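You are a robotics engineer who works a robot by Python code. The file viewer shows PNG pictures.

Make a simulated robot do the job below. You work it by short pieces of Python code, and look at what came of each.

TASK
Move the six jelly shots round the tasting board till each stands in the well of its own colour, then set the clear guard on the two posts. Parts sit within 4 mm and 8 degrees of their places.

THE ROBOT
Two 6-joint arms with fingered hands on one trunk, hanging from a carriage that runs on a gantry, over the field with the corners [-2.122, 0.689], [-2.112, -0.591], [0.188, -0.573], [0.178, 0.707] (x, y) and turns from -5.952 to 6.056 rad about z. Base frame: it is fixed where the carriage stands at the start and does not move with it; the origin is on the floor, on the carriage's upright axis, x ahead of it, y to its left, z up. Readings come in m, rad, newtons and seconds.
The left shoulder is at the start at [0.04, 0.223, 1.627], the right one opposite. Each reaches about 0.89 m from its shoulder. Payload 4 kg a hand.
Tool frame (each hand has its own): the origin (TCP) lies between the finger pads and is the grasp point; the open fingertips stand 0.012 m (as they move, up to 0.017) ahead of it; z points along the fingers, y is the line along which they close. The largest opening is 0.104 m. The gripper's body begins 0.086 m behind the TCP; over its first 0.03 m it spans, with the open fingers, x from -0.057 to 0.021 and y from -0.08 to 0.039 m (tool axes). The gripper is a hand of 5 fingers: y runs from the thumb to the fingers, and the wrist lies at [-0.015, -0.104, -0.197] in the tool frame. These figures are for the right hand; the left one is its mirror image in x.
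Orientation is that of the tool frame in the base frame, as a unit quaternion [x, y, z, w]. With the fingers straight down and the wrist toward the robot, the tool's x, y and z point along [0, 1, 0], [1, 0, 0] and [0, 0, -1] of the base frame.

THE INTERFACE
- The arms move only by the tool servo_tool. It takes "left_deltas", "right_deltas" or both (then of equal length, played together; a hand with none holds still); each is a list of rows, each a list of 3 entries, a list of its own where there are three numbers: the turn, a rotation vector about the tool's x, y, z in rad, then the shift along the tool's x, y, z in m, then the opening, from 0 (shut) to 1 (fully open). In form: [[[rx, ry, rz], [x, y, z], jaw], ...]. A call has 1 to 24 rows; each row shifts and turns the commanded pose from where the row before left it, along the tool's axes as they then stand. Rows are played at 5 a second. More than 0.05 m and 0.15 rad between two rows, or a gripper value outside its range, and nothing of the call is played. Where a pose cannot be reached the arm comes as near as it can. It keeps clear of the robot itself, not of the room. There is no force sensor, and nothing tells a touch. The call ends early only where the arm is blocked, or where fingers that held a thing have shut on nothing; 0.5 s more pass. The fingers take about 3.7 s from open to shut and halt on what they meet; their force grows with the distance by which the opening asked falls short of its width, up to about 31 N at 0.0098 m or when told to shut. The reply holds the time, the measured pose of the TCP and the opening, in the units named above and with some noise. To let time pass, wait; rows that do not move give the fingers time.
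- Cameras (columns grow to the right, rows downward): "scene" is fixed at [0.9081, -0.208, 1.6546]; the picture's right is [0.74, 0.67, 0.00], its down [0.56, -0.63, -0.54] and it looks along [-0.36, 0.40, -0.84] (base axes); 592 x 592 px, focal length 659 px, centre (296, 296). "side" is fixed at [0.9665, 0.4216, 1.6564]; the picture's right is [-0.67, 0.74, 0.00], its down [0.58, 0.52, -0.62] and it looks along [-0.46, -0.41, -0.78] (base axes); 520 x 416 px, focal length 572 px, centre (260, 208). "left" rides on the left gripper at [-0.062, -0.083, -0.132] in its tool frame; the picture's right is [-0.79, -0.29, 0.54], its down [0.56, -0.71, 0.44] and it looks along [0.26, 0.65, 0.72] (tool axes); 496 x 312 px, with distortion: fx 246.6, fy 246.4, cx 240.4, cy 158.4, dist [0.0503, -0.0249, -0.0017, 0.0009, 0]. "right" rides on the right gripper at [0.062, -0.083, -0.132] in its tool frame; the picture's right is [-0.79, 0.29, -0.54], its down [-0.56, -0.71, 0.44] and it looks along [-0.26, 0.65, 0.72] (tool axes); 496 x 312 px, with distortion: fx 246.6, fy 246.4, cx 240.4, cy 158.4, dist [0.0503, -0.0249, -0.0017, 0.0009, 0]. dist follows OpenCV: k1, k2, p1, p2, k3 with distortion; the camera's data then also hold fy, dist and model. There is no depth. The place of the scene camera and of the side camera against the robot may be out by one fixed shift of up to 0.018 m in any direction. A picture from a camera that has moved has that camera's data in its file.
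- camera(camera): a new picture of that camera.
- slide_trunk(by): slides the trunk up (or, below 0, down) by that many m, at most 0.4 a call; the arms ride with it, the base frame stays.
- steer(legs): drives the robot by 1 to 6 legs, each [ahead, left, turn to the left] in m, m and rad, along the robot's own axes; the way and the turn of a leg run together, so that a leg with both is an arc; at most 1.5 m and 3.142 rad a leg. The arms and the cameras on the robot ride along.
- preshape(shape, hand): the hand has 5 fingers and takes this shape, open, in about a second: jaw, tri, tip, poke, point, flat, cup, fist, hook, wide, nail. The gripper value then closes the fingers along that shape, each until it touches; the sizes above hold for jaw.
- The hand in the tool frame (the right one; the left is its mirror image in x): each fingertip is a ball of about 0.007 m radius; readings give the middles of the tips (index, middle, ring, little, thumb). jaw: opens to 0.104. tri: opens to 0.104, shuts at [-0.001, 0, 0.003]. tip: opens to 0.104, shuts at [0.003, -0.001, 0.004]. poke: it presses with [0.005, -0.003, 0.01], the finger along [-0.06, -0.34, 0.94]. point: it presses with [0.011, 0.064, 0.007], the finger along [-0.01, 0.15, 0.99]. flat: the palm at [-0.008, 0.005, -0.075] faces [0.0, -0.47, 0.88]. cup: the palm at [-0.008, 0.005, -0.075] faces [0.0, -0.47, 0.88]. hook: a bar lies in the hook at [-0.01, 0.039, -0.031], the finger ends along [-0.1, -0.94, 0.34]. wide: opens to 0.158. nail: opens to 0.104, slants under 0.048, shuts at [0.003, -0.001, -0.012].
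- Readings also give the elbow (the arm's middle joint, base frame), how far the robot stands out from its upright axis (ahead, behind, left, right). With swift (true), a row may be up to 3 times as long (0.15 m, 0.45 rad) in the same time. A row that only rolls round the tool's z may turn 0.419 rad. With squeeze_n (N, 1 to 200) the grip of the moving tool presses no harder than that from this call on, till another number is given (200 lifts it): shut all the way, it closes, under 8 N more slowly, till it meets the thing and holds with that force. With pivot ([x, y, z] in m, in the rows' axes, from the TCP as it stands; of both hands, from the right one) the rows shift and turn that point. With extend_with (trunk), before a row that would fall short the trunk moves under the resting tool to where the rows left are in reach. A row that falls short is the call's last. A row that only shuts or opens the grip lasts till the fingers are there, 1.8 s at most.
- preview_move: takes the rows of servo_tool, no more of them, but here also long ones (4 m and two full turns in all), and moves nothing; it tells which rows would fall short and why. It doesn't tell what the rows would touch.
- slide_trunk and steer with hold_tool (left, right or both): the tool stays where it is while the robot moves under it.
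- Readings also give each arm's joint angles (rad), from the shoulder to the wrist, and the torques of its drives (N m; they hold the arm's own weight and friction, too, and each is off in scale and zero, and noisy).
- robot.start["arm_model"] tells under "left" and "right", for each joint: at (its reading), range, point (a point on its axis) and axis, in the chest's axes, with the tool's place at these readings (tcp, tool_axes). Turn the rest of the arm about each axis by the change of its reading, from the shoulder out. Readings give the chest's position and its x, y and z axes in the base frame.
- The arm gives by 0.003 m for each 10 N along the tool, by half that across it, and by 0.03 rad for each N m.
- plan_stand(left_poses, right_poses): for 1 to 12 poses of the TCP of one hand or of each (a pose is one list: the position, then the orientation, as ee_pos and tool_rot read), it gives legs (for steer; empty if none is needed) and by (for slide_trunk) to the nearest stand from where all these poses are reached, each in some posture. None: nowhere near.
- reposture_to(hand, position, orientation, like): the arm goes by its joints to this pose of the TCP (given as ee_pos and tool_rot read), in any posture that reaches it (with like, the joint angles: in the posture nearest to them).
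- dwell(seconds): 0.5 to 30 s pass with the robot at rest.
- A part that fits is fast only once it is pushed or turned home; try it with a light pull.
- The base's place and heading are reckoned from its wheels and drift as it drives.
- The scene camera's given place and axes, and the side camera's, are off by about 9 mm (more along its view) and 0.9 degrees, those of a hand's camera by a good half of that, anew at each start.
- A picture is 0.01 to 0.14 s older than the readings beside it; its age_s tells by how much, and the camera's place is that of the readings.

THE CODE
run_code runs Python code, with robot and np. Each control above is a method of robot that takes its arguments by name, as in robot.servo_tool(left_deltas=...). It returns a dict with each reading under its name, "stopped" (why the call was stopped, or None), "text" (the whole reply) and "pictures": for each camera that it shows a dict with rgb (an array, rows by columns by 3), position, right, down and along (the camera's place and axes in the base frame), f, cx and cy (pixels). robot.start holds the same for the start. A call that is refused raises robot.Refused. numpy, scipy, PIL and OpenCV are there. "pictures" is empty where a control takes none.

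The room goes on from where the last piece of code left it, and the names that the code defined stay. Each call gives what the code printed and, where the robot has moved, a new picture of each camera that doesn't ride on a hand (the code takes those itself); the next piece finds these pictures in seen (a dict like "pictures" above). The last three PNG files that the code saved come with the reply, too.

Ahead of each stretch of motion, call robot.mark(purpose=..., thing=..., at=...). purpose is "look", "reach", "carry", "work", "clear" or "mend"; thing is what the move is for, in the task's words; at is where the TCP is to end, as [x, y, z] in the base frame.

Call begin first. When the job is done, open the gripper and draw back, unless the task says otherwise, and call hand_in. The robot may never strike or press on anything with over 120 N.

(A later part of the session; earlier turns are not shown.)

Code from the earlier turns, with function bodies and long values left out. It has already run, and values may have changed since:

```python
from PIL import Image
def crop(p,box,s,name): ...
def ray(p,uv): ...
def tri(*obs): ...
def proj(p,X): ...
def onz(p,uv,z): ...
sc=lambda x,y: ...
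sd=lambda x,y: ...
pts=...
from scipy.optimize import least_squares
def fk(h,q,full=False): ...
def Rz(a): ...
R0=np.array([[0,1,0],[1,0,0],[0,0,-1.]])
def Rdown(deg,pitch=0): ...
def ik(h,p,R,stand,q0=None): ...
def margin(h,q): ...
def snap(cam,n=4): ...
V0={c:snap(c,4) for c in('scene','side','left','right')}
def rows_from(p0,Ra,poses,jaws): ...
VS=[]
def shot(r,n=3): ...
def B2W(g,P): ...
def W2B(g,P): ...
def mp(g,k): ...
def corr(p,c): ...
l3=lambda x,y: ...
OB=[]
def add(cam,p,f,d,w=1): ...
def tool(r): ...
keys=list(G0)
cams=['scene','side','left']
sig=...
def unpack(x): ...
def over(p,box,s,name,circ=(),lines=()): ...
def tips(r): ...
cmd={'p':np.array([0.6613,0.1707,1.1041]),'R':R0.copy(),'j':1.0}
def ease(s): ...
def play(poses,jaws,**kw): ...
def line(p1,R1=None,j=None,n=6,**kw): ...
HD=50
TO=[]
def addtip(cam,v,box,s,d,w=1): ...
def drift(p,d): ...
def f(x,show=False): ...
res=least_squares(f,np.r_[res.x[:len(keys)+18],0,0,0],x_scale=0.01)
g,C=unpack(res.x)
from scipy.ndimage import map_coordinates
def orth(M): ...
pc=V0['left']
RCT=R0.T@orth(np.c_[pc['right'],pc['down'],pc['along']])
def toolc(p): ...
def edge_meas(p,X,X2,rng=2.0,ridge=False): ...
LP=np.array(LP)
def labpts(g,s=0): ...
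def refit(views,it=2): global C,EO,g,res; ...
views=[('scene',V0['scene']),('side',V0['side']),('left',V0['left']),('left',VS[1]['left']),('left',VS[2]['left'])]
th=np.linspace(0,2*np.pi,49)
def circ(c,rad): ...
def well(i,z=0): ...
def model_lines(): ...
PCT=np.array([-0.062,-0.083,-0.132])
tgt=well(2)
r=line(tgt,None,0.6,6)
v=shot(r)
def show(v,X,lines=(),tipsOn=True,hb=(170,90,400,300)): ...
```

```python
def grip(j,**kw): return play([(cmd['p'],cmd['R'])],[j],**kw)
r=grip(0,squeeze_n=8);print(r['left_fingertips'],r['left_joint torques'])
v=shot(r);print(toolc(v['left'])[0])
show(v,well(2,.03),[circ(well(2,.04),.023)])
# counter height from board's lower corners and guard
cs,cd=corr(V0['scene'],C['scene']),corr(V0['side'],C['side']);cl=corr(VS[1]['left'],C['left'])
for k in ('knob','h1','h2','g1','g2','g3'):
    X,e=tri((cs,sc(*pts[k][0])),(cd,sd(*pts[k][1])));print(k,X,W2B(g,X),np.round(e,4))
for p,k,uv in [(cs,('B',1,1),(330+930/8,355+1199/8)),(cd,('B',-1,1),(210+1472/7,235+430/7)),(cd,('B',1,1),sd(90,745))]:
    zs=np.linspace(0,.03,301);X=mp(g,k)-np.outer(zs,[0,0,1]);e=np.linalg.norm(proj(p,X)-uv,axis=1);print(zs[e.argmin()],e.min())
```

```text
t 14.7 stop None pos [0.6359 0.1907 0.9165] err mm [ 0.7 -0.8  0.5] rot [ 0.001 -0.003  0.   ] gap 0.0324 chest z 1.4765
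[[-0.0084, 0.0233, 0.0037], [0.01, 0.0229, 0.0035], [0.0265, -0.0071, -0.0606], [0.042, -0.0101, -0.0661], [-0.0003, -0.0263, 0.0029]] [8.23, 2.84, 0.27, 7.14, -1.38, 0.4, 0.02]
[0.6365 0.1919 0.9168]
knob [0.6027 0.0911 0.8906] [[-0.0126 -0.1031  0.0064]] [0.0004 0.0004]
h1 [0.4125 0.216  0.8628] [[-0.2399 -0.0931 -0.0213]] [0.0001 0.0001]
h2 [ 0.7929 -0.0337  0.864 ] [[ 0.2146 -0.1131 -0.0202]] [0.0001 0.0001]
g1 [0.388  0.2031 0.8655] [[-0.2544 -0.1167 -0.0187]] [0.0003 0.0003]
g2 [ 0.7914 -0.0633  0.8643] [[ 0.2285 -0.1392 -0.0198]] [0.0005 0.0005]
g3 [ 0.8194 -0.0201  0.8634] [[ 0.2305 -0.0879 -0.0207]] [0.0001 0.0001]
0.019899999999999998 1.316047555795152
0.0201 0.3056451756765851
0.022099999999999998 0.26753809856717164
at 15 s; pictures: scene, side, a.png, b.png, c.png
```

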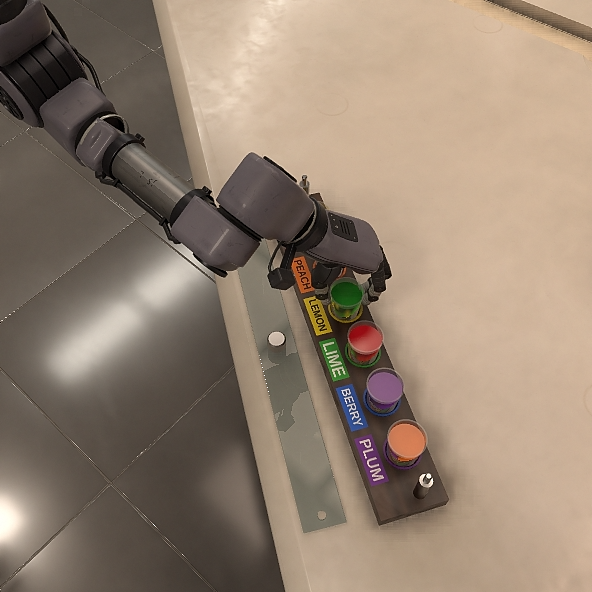

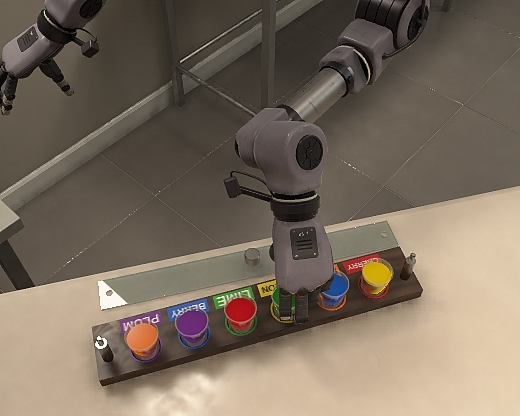

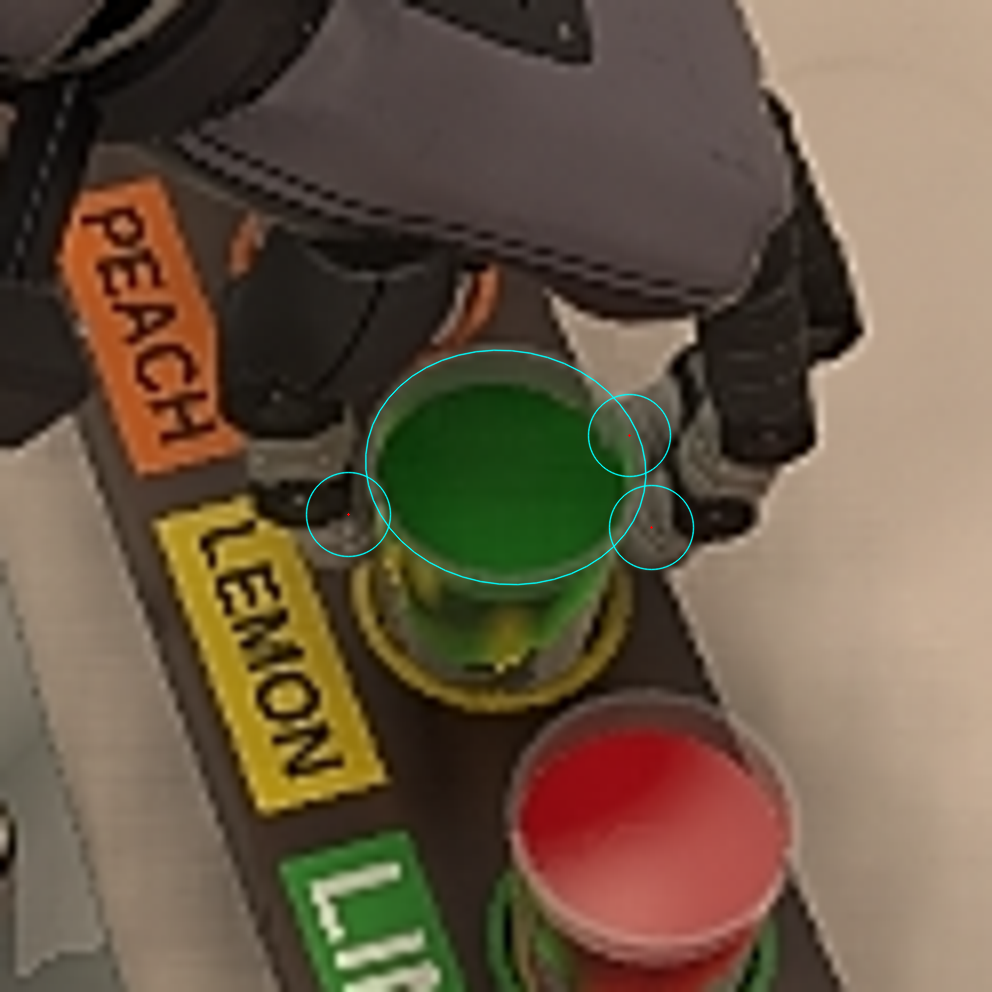

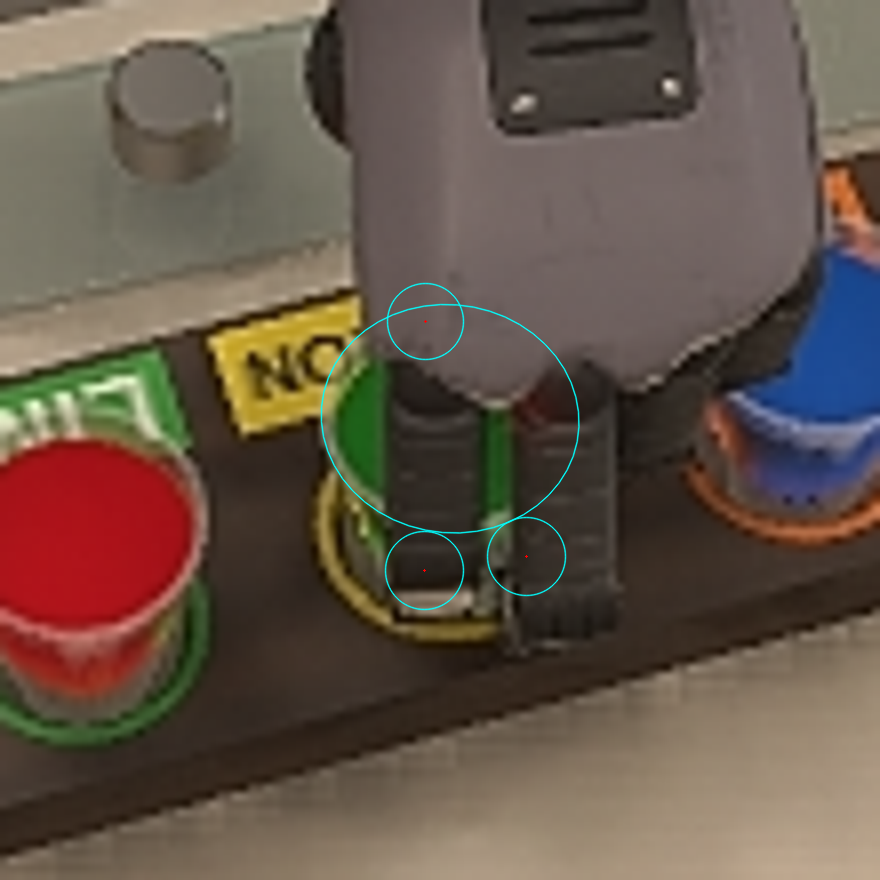

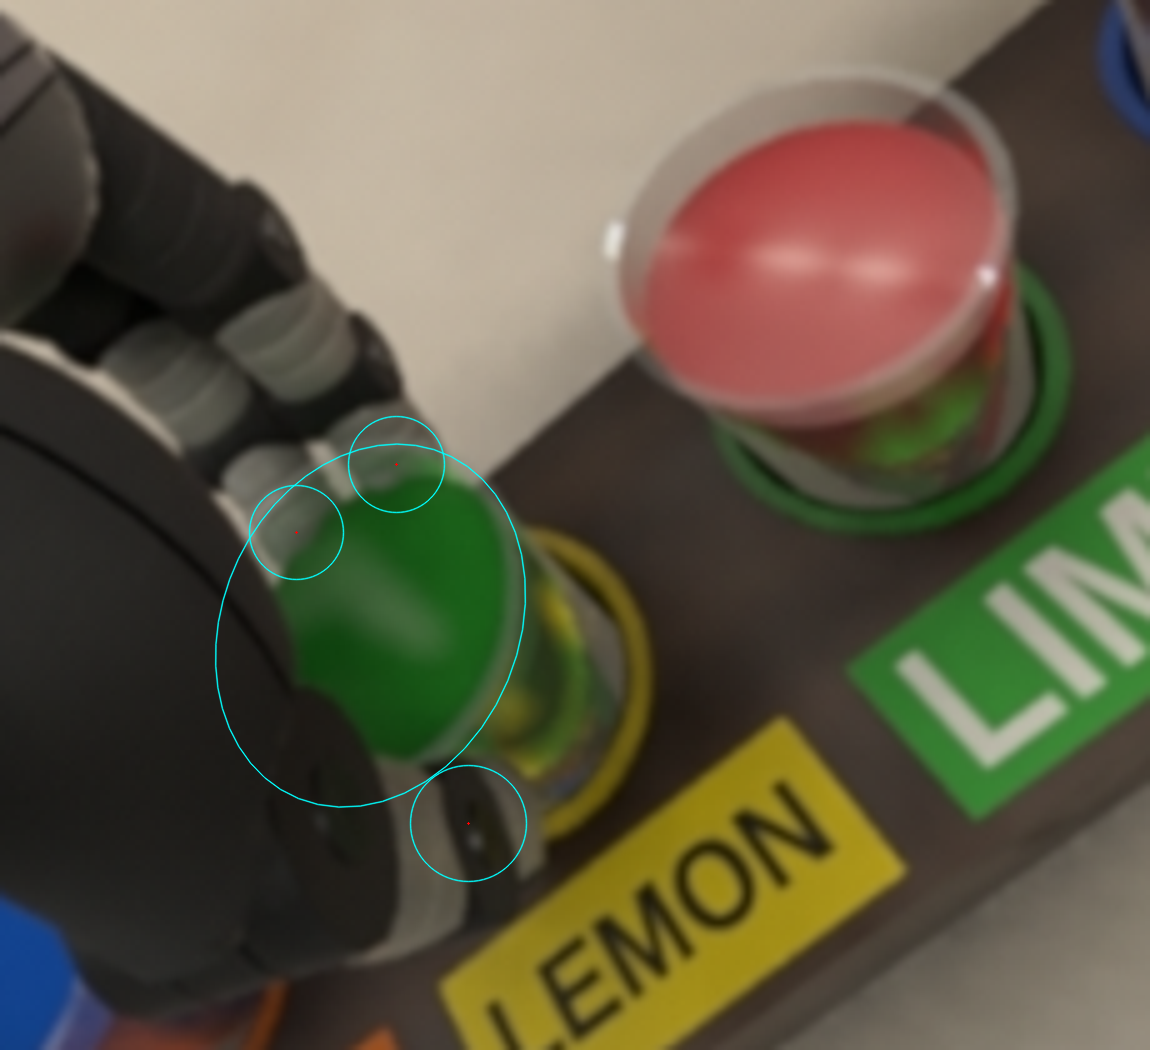

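```python
def path(way,rad=0.03,vmax=0.2,acc=0.4,vend=None):
    """rows (5/s) along a polyline with rounded corners"""
    way=[np.array(w,float) for w in way];P=[way[0]]
    rads=rad if hasattr(rad,'__len__') else [rad]*(len(way)-2)
    for i in range(1,len(way)-1):
        a,b,c=way[i-1:i+2];la,lc=np.linalg.norm(a-b),np.linalg.norm(c-b)
        ra=min(rads[i-1],la*(.9 if i==1 else .5));rc=min(rads[i-1],lc*(.9 if i==len(way)-2 else .5))
        A,Cc=b+(a-b)/la*ra,b+(c-b)/lc*rc
        P+=list(np.linspace(P[-1],A,40)[1:])
        P+=[(1-t)**2*A+2*t*(1-t)*b+t*t*Cc for t in np.linspace(0,1,30)[1:]]
    P+=list(np.linspace(P[-1],way[-1],60)[1:]);P=np.array(P)
    s=np.r_[0,np.cumsum(np.linalg.norm(np.diff(P,axis=0),axis=1))]
    ss=np.linspace(0,s[-1],600);sm=(ss[1:]+ss[:-1])/2
    vv=np.minimum(vmax,np.minimum(np.sqrt(2*acc*sm),np.sqrt(2*(vend or acc)*(s[-1]-sm))))
    t=np.r_[0,np.cumsum(np.diff(ss)/vv)];n=int(min(24,max(2,np.ceil(t[-1]/0.2))))
    sk=np.interp(np.linspace(0,t[-1],n+1)[1:],t,ss)
    return np.c_[[np.interp(sk,s,P[:,k]) for k in range(3)]].T
def go(way,j=None,rad=0.03,vmax=0.2,acc=0.3,vend=None,**kw):
    P=path([cmd['p']]+list(way),rad,vmax,acc,vend);j=cmd['j'] if j is None else j
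    return play([(p,cmd['R']) for p in P],[j]*len(P),**kw)
def atz(p,z): return np.array([p[0],p[1],z])
ZG=0.916
park=B2W(g,[0.02,0.095,0])[0]
robot.mark(purpose='carry',thing='green jelly shot',at=atz(park,0.907).tolist())
r=go([atz(cmd['p'],ZG+0.05),atz(park,ZG+0.04),atz(park,ZG+0.008)],rad=0.027,vend=0.2);print(r['left_fingertips'])
v=shot(r);print(toolc(v['left'])[0])
over(corr(v['scene'],C['scene']),(310,250,480,360),8,'a.png',lines=[circ(well(2,0),.0207)])
over(corr(v['side'],C['side']),(220,270,340,410),8,'b.png')
over(corr(v['left'],C['left']),(170,90,496,312),4,'c.png');
```

```text
t 17.0 stop None pos [0.7317 0.2455 0.9248] err mm [-0.4  0.8  0.8] rot [-0.002  0.001  0.   ] gap 0.0319 chest z 1.4765
[[-0.0084, 0.0233, 0.0037], [0.0106, 0.0226, 0.0045], [0.0271, -0.005, -0.065], [0.0434, -0.008, -0.0698], [0.0002, -0.0281, 0.0036]]
[0.7331 0.2463 0.9246]
at 17 s; pictures: scene, side, a.png, b.png, c.png
```

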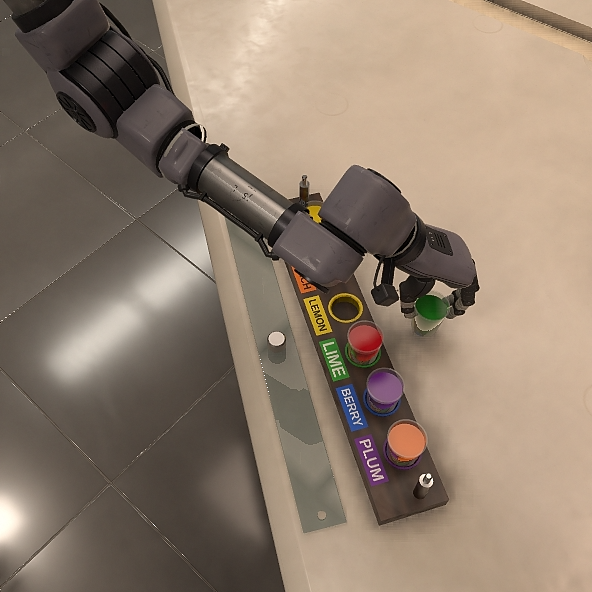

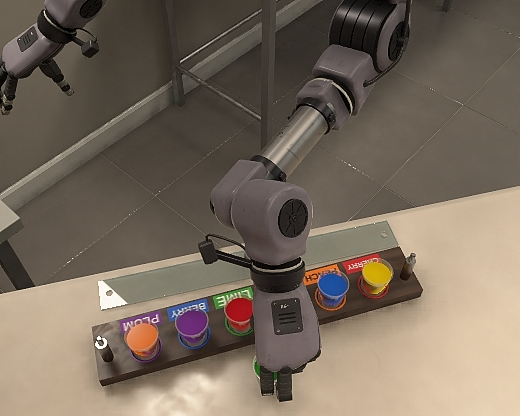

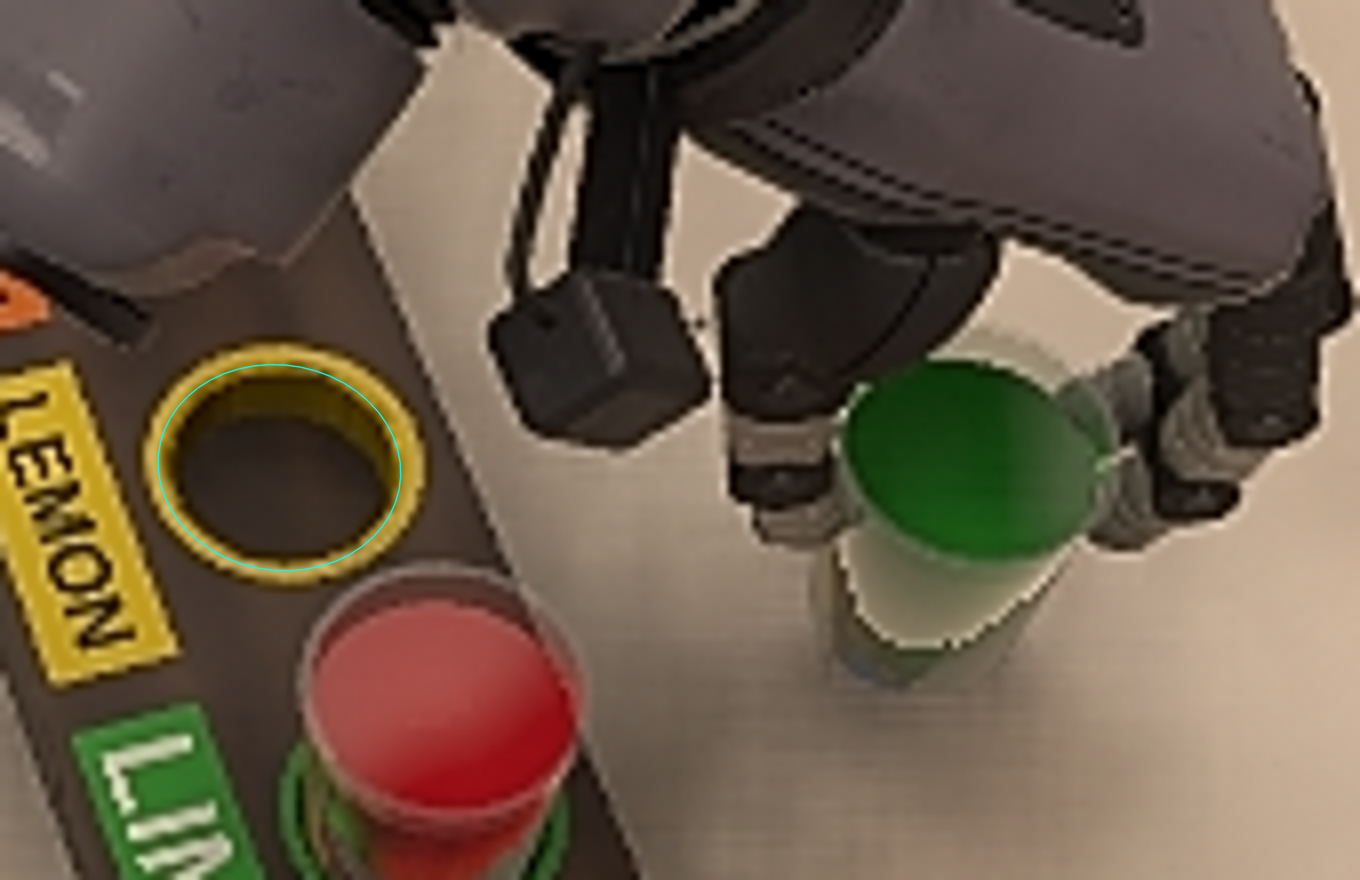

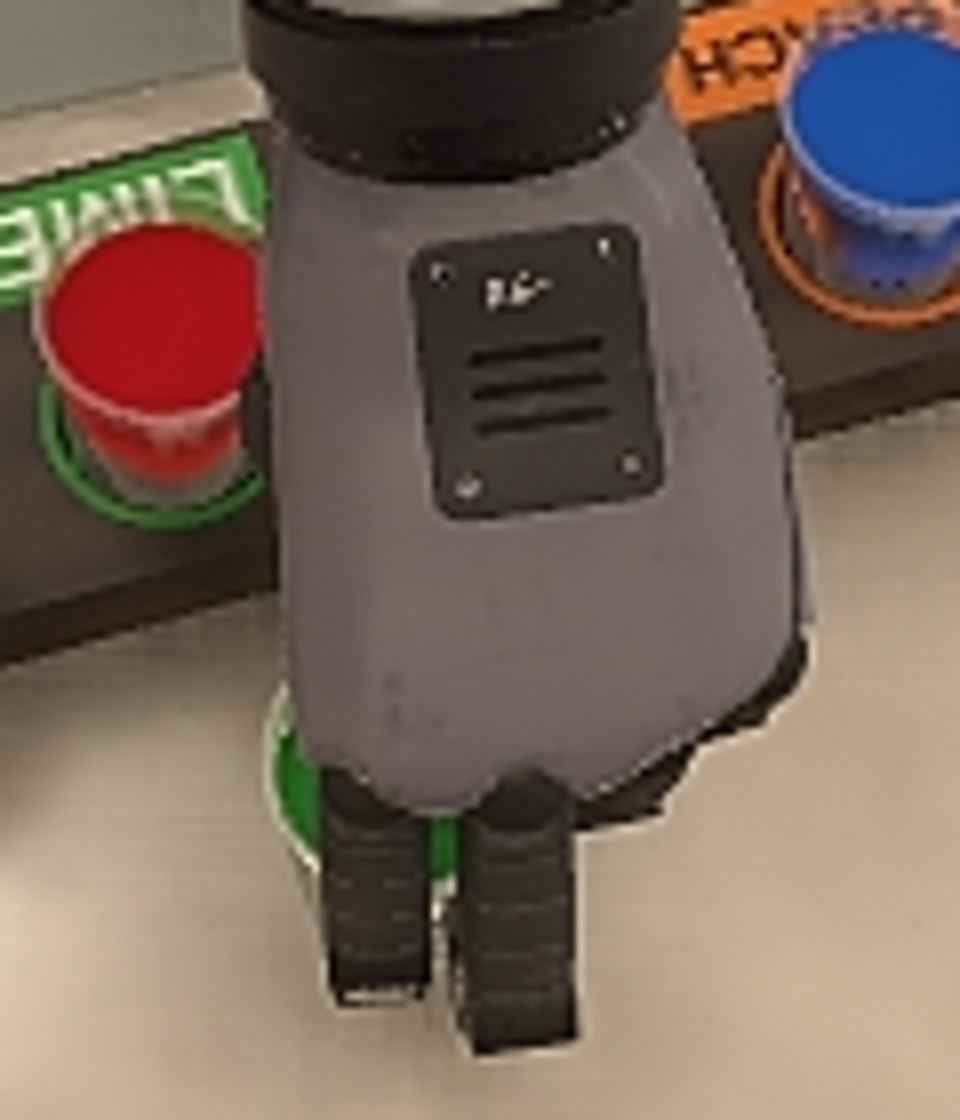

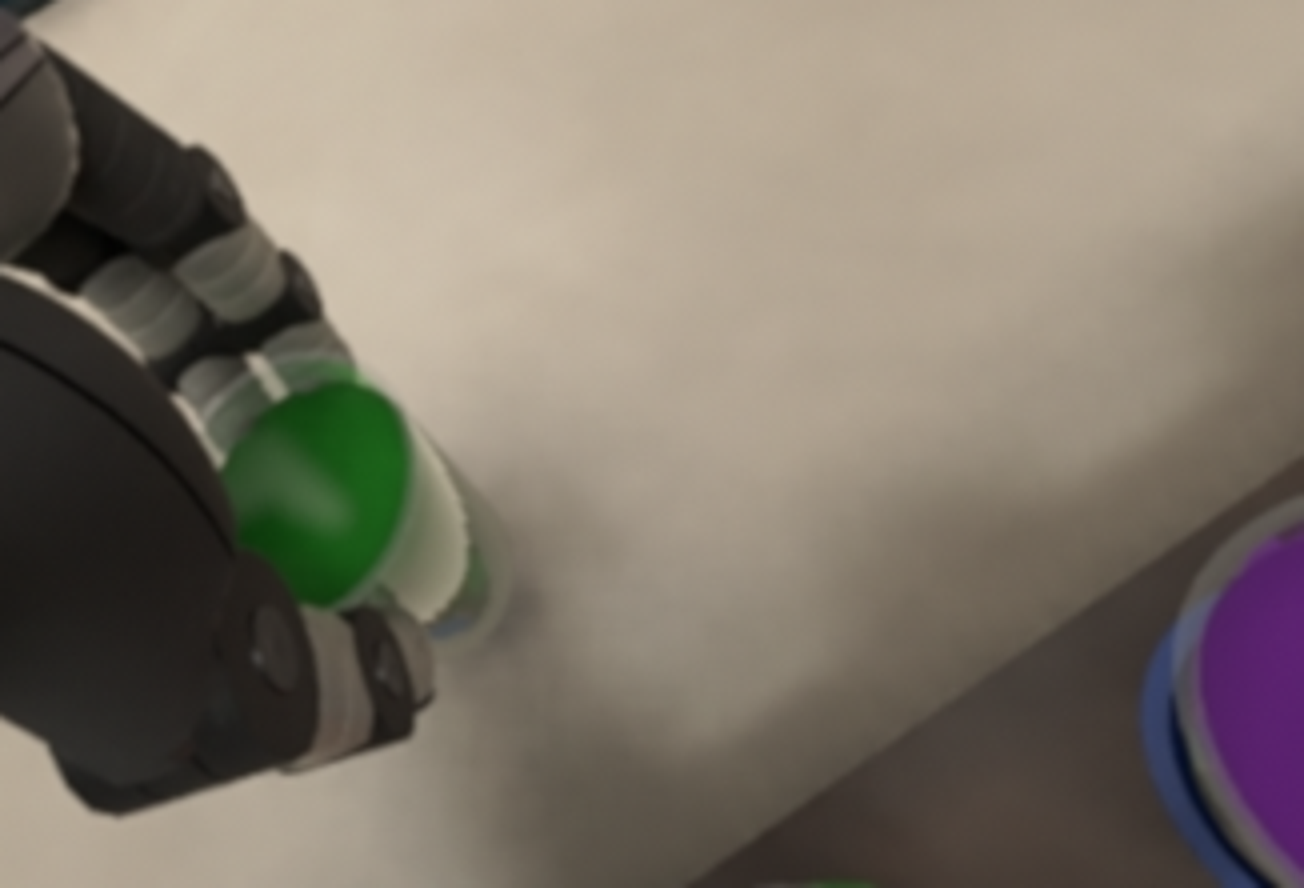

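```python
p,R=toolc(v['left'])
off=np.array(VS[-2]['rd']['left_ee_pos'])*0+well(2,0)-toolc(VS[-2]['left'])[0]
c0=p+off-0.0012*R[:,1]
L=[circ(c0+[0,0,.04],.0225),circ(c0+[0,0,-.016],.0175),circ(well(2,-.016),.0197),circ(well(2,0),.0197)]
over(corr(v['scene'],C['scene']),(320,280,460,345),11,'a.png',lines=L)
over(corr(v['left'],C['left']),(210,160,320,270),10,'c.png',lines=L[:2]);
cs=corr(v['scene'],C['scene'])
for d in (.010,.012,.014,.016,.018): print(d,(proj(cs,circ(well(2,-d),.0197))[:,1].min()-250)*8)
print((proj(cs,circ(well(2,0),.0197))[:,1].min()-250)*8)
print(v['scene']['rgb'][290:326,343:346].mean(1).round())
```

```text
0.01 400.67874100865174
0.012 406.8531311408192
0.014 413.00503255129115
0.016 419.1345678813109
0.018 425.2418588819819
369.46510373461115
[[ 61.  47.  40.]
 [ 61.  46.  34.]
 [ 54.  34.   1.]
 [164. 136.  65.]
 [196. 163.  64.]
 [159. 128.  27.]
 [115.  90.  10.]
 [ 52.  32.   0.]
 [ 58.  42.   0.]
 [ 58.  42.   1.]
 [ 57.  43.   5.]
 [ 55.  42.  14.]
 [ 40.  29.  14.]
 [ 41.  31.  23.]
 [ 43.  33.  26.]
 [ 43.  32.  25.]
 [ 45.  34.  27.]
 [ 46.  36.  28.]
 [ 49.  39.  31.]
 [ 51.  40.  32.]
 [ 53.  42.  35.]
 [ 54.  43.  36.]
 [ 55.  44.  36.]
 [ 54.  43.  36.]
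 [ 55.  44.  37.]
 [ 55.  44.  36.]
 [ 55.  44.  36.]
 [ 55.  44.  37.]
 [ 54.  43.  32.]
 [ 47.  31.   3.]
 [120.  97.  35.]
 [197. 168.  87.]
 [139. 112.  48.]
 [ 73.  51.  19.]
 [ 79.  61.  46.]
 [ 78.  61.  50.]]
at 17 s; pictures: a.png, c.png
```

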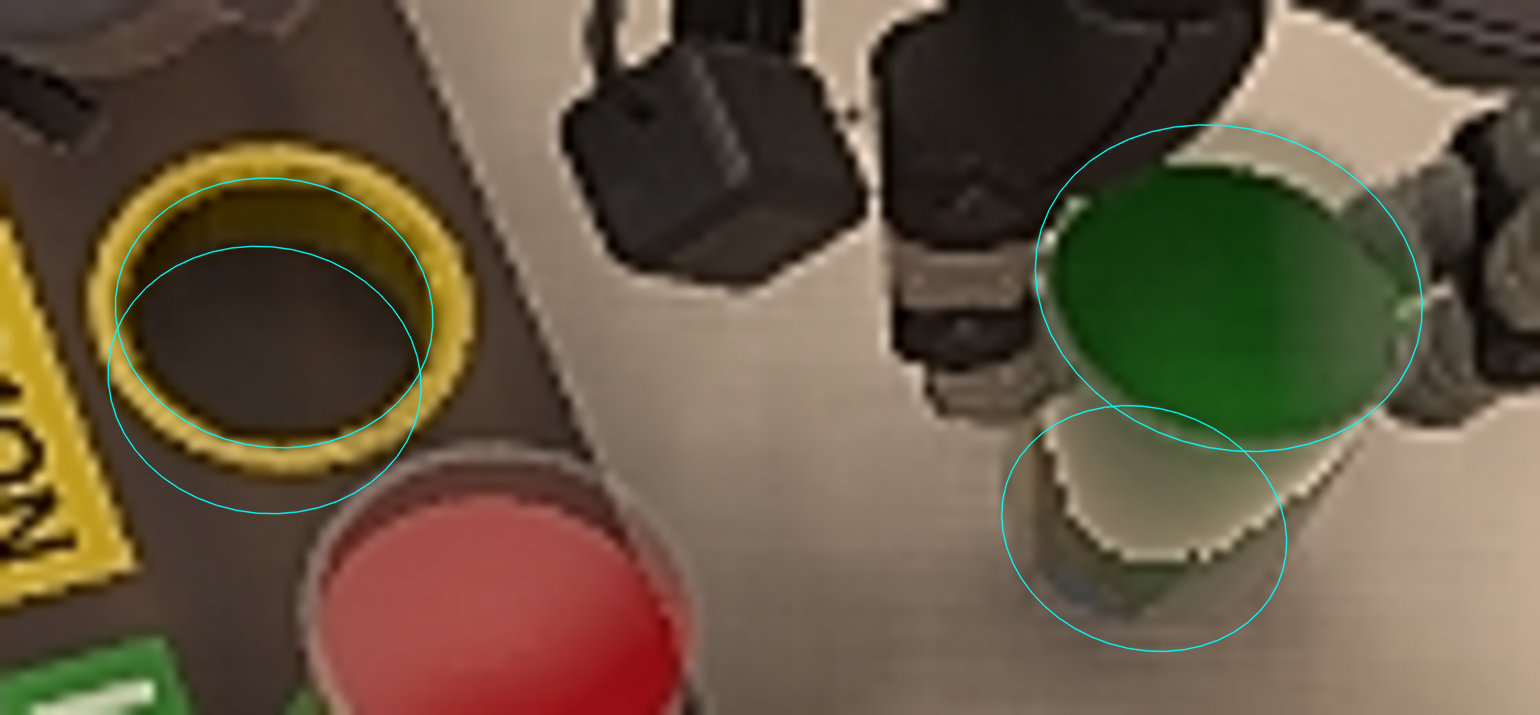

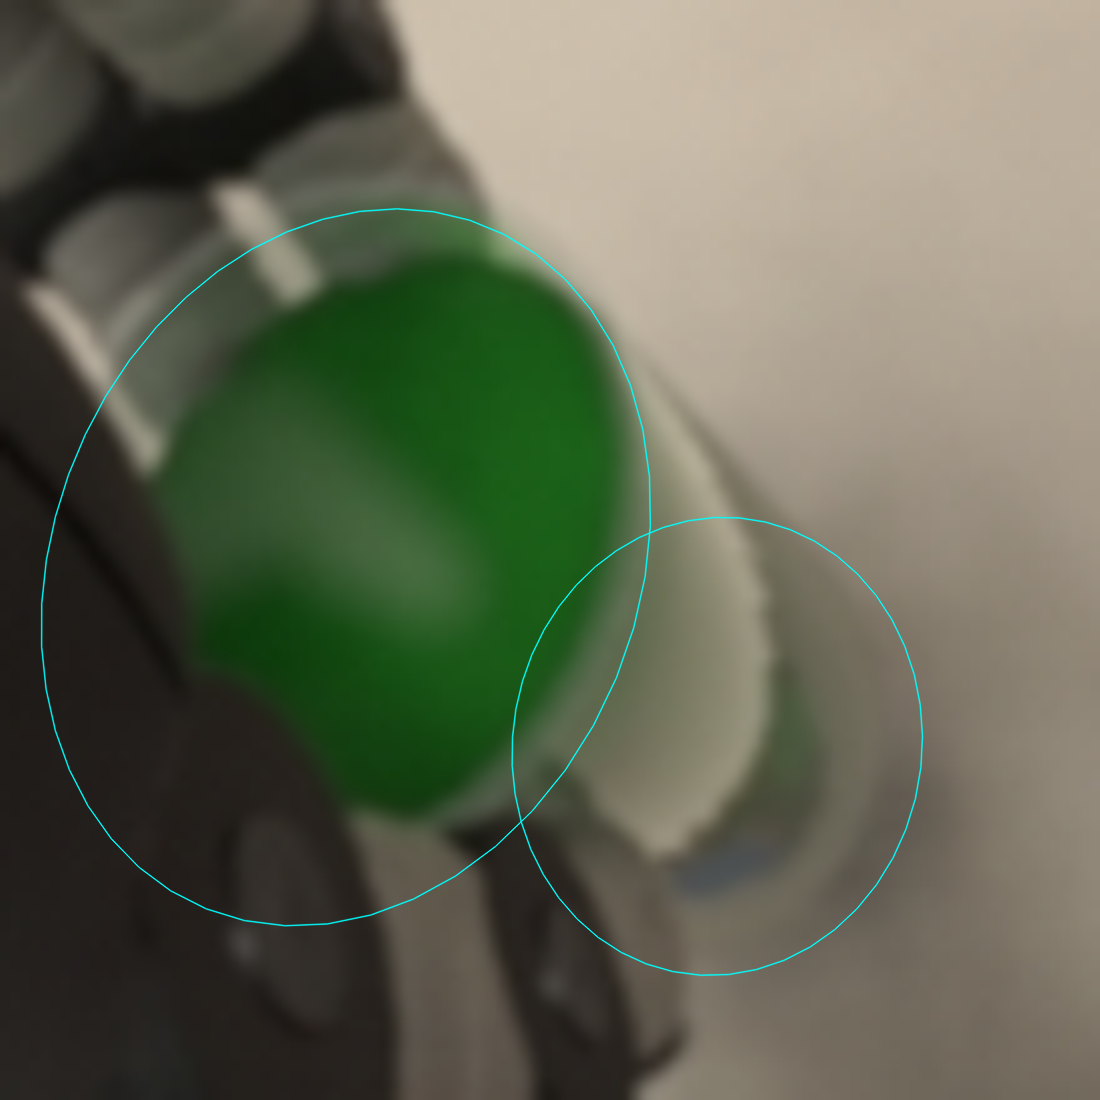

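```python
ZP=ZG-0.008
r=go([atz(park,ZP)],vend=0.1);print(r['left_fingertips'],r['left_joint torques'])
va=shot(r)
robot.mark(purpose='clear',thing='green jelly shot',at=atz(park,0.95).tolist())
r=grip(0.6);v=shot(r)
a=over(corr(va['left'],C['left']),(200,150,330,280),6,None);b=over(corr(v['left'],C['left']),(200,150,330,280),6,None,lines=[circ(park+[0,0,.032],.0225)])
Image.fromarray(np.hstack([a,b])).save('a.png')
p,R=toolc(VS[1]['left']);cd=corr(VS[1]['side'],C['side'])
for nm,uv,x in[('ringPIP',(490,465),.036),('litPIP',(627,455),.054),('litPIPaxis',(650,410),.054),('litDIP',(682,398),.05),('litDIPaxis',(690,350),.05)]:
    o,d=ray(cd,np.array(uv)/7+[200,180]);o=R.T@(o-p);d=R.T@d;print(nm,o+d*(x-o[0])/d[0])
over(cd,(240,185,320,260),12,'b.png');
print(Rdown(HD).T@(mp(g,('P',-1))-atz(well(0),ZG)))
```

```text
t 18.1 stop None pos [0.7322 0.2437 0.9089] err mm [ 0.1 -1.   0.9] rot [-0.001  0.003  0.   ] gap 0.0319 chest z 1.4765
[[-0.0084, 0.0233, 0.0037], [0.0106, 0.0226, 0.0045], [0.0271, -0.005, -0.065], [0.0434, -0.008, -0.0698], [0.0002, -0.0281, 0.0036]] [12.89, 4.91, 0.24, 7.28, -1.28, 0.49, 0.02]
t 19.8 stop None pos [0.7322 0.244  0.9091] err mm [ 0.1 -0.7  1.1] rot [-0.001  0.003  0.   ] gap 0.0645 chest z 1.4765
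ringPIP [ 0.036   0.0361 -0.0296]
litPIP [ 0.054   0.0254 -0.0388]
litPIPaxis [ 0.054   0.0206 -0.0456]
litDIP [ 0.05    0.007  -0.0304]
litDIPaxis [ 0.05    0.0062 -0.0424]
[ 0.052  -0.0084 -0.0298]
at 20 s; pictures: scene, side, a.png, b.png
```

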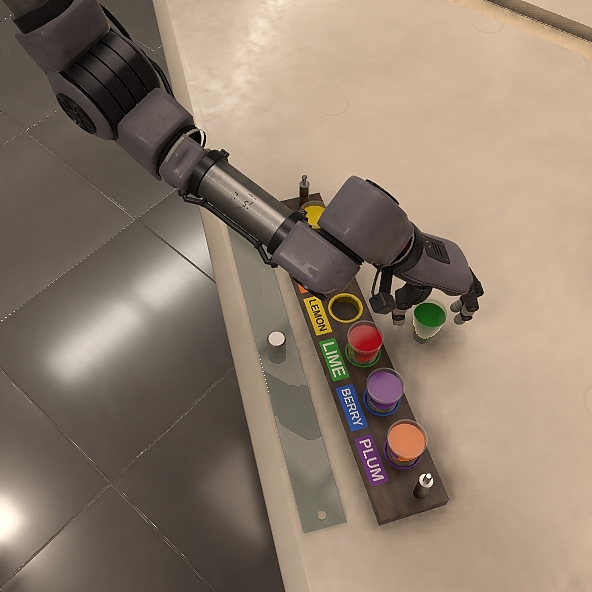

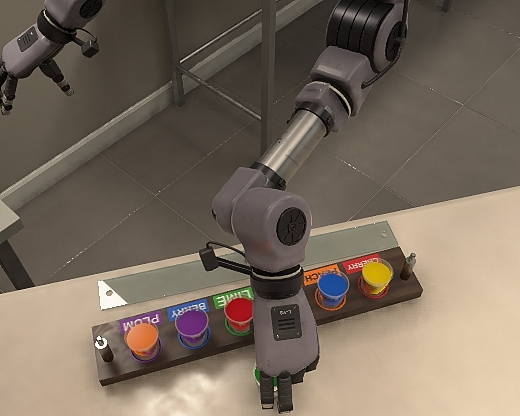

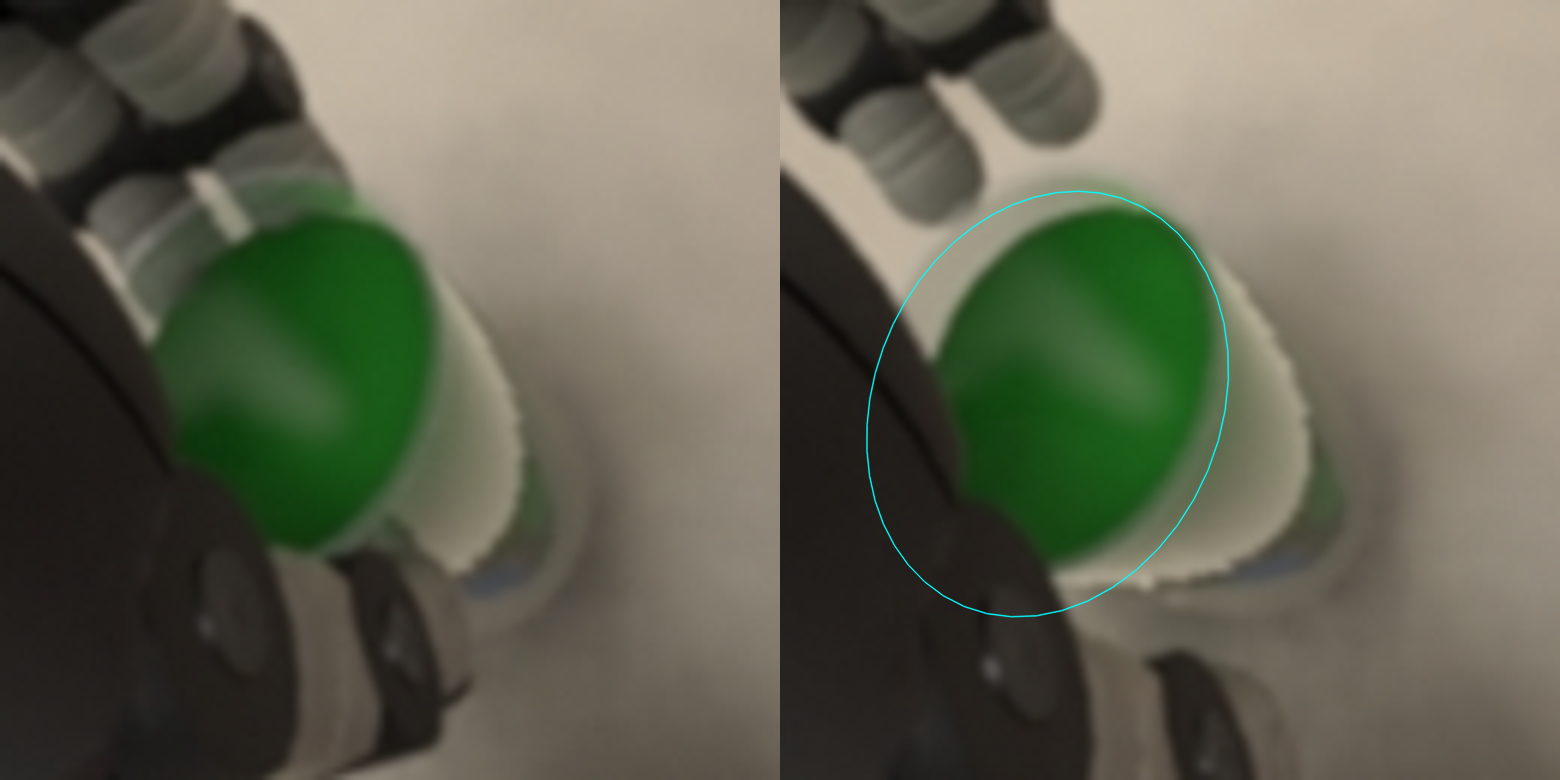

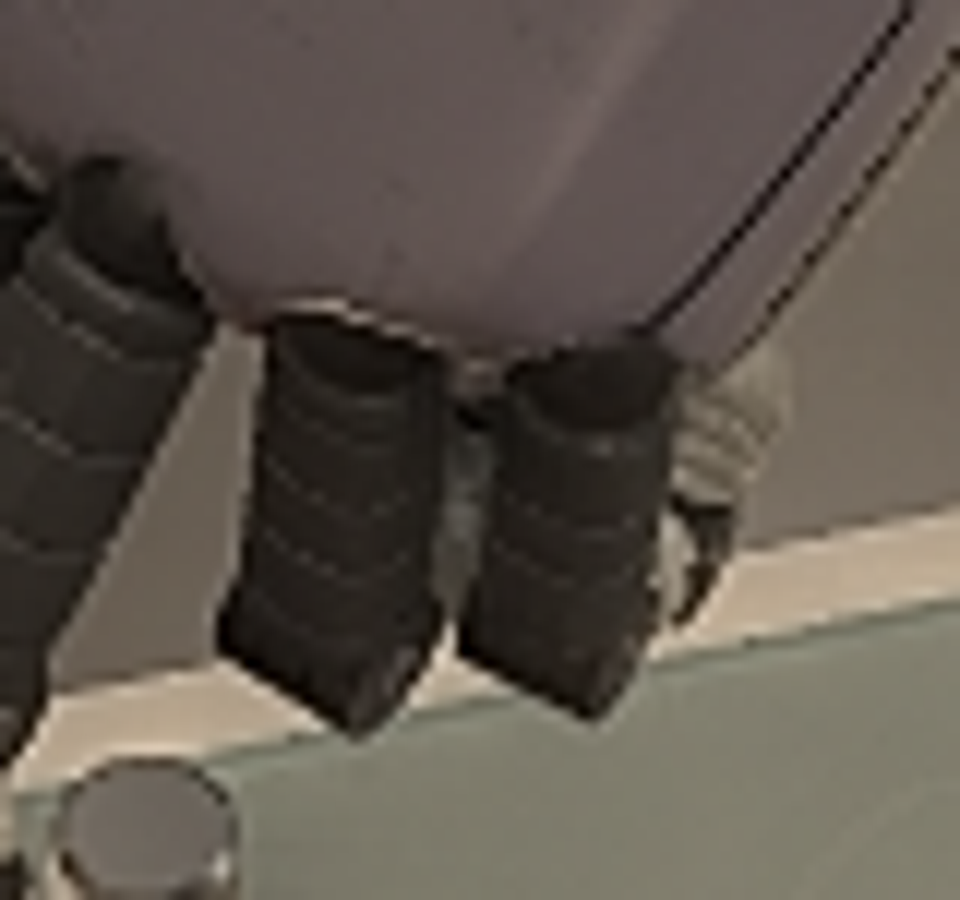

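```python
OFF=np.array([-0.0006,0.0007,0])
def at_well(i,z=ZG): return atz(well(i)+OFF,z)
def hop(t,zc=0.972,**kw):
    kw.setdefault('rad',0.032);kw.setdefault('vend',0.2)
    return go([atz(cmd['p'],zc),atz(t,zc),t],**kw)
def show2(v,X,lines=(),name='a.png',tipsOn=True):
    p,R=toolc(v['left']);T=(np.array(v['rd']['left_fingertips'])@R.T+p)[[0,1,4]] if tipsOn else []
    ims=[]
    for cam in('scene','side'):
        pp=corr(v[cam],C[cam]);u,w=proj(pp,X)[0].astype(int)
        ims.append(over(pp,(u-50,w-40,u+50,w+40),6,None,[(t,.007) for t in T],lines))
    b=over(corr(v['left'],C['left']),(190,140,350,300),6,None,[(t,.007) for t in T],lines)
    Image.fromarray(np.hstack([np.vstack(ims),b])).save(name)
    print('tool by cam',p,'-cmd mm',((p-cmd['p'])*1e3).round(1))
t=at_well(0)
robot.mark(purpose='reach',thing='yellow jelly shot',at=t.tolist())
r=hop(t);v=shot(r);print(r['left_fingertips'])
views.append(('left',v['left']));refit(views)
show2(v,well(0,.03),[circ(well(0,.04),.0228),circ(well(0),.0235)])
```

```text
t 22.5 stop None pos [0.5157 0.2618 0.9161] err mm [-0.1 -1.5  0.1] rot [-0.001  0.003  0.   ] gap 0.0646 chest z 1.4765
[[-0.0084, 0.0374, 0.0039], [0.01, 0.0392, 0.0035], [0.0262, -0.0066, -0.055], [0.042, -0.0102, -0.0619], [0.0003, -0.0404, 0.0029]]
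{'bx': 0.667, 'by': 0.1728, 'bz': 0.8843, 'yaw': -0.5348, 'pitch': 0.07, 'lh': 0.0302, 'lv0': -0.0503, 'lv1': -0.028, 'bh': 0.2444, 'bv0': -0.0528, 'bv1': 0.0305, 'ph': 0.2276, 'pz': 0.0619, 'jz': 0.0348} {'scene': array([-0.0071,  0.0023,  0.0056,  0.0017,  0.005 , -0.0182]), 'side': array([ 0.01  ,  0.0036,  0.0062, -0.0173, -0.0028, -0.0117]), 'left': array([-0.0041, -0.0045,  0.0016, -0.002 , -0.0083, -0.0036])} [-0.0003 -0.0014  0.0006] 0.26525608122916167 [np.int64(142), np.int64(66), np.int64(95), np.int64(70), np.int64(69), np.int64(55), np.int64(17)]
[0.0003 0.0004 0.0011 0.0055 0.    ] [0.6369 0.1907 0.9191]
tool by cam [0.5172 0.2635 0.9164] -cmd mm [1.4 0.2 0.4]
at 23 s; pictures: scene, side, a.png
```

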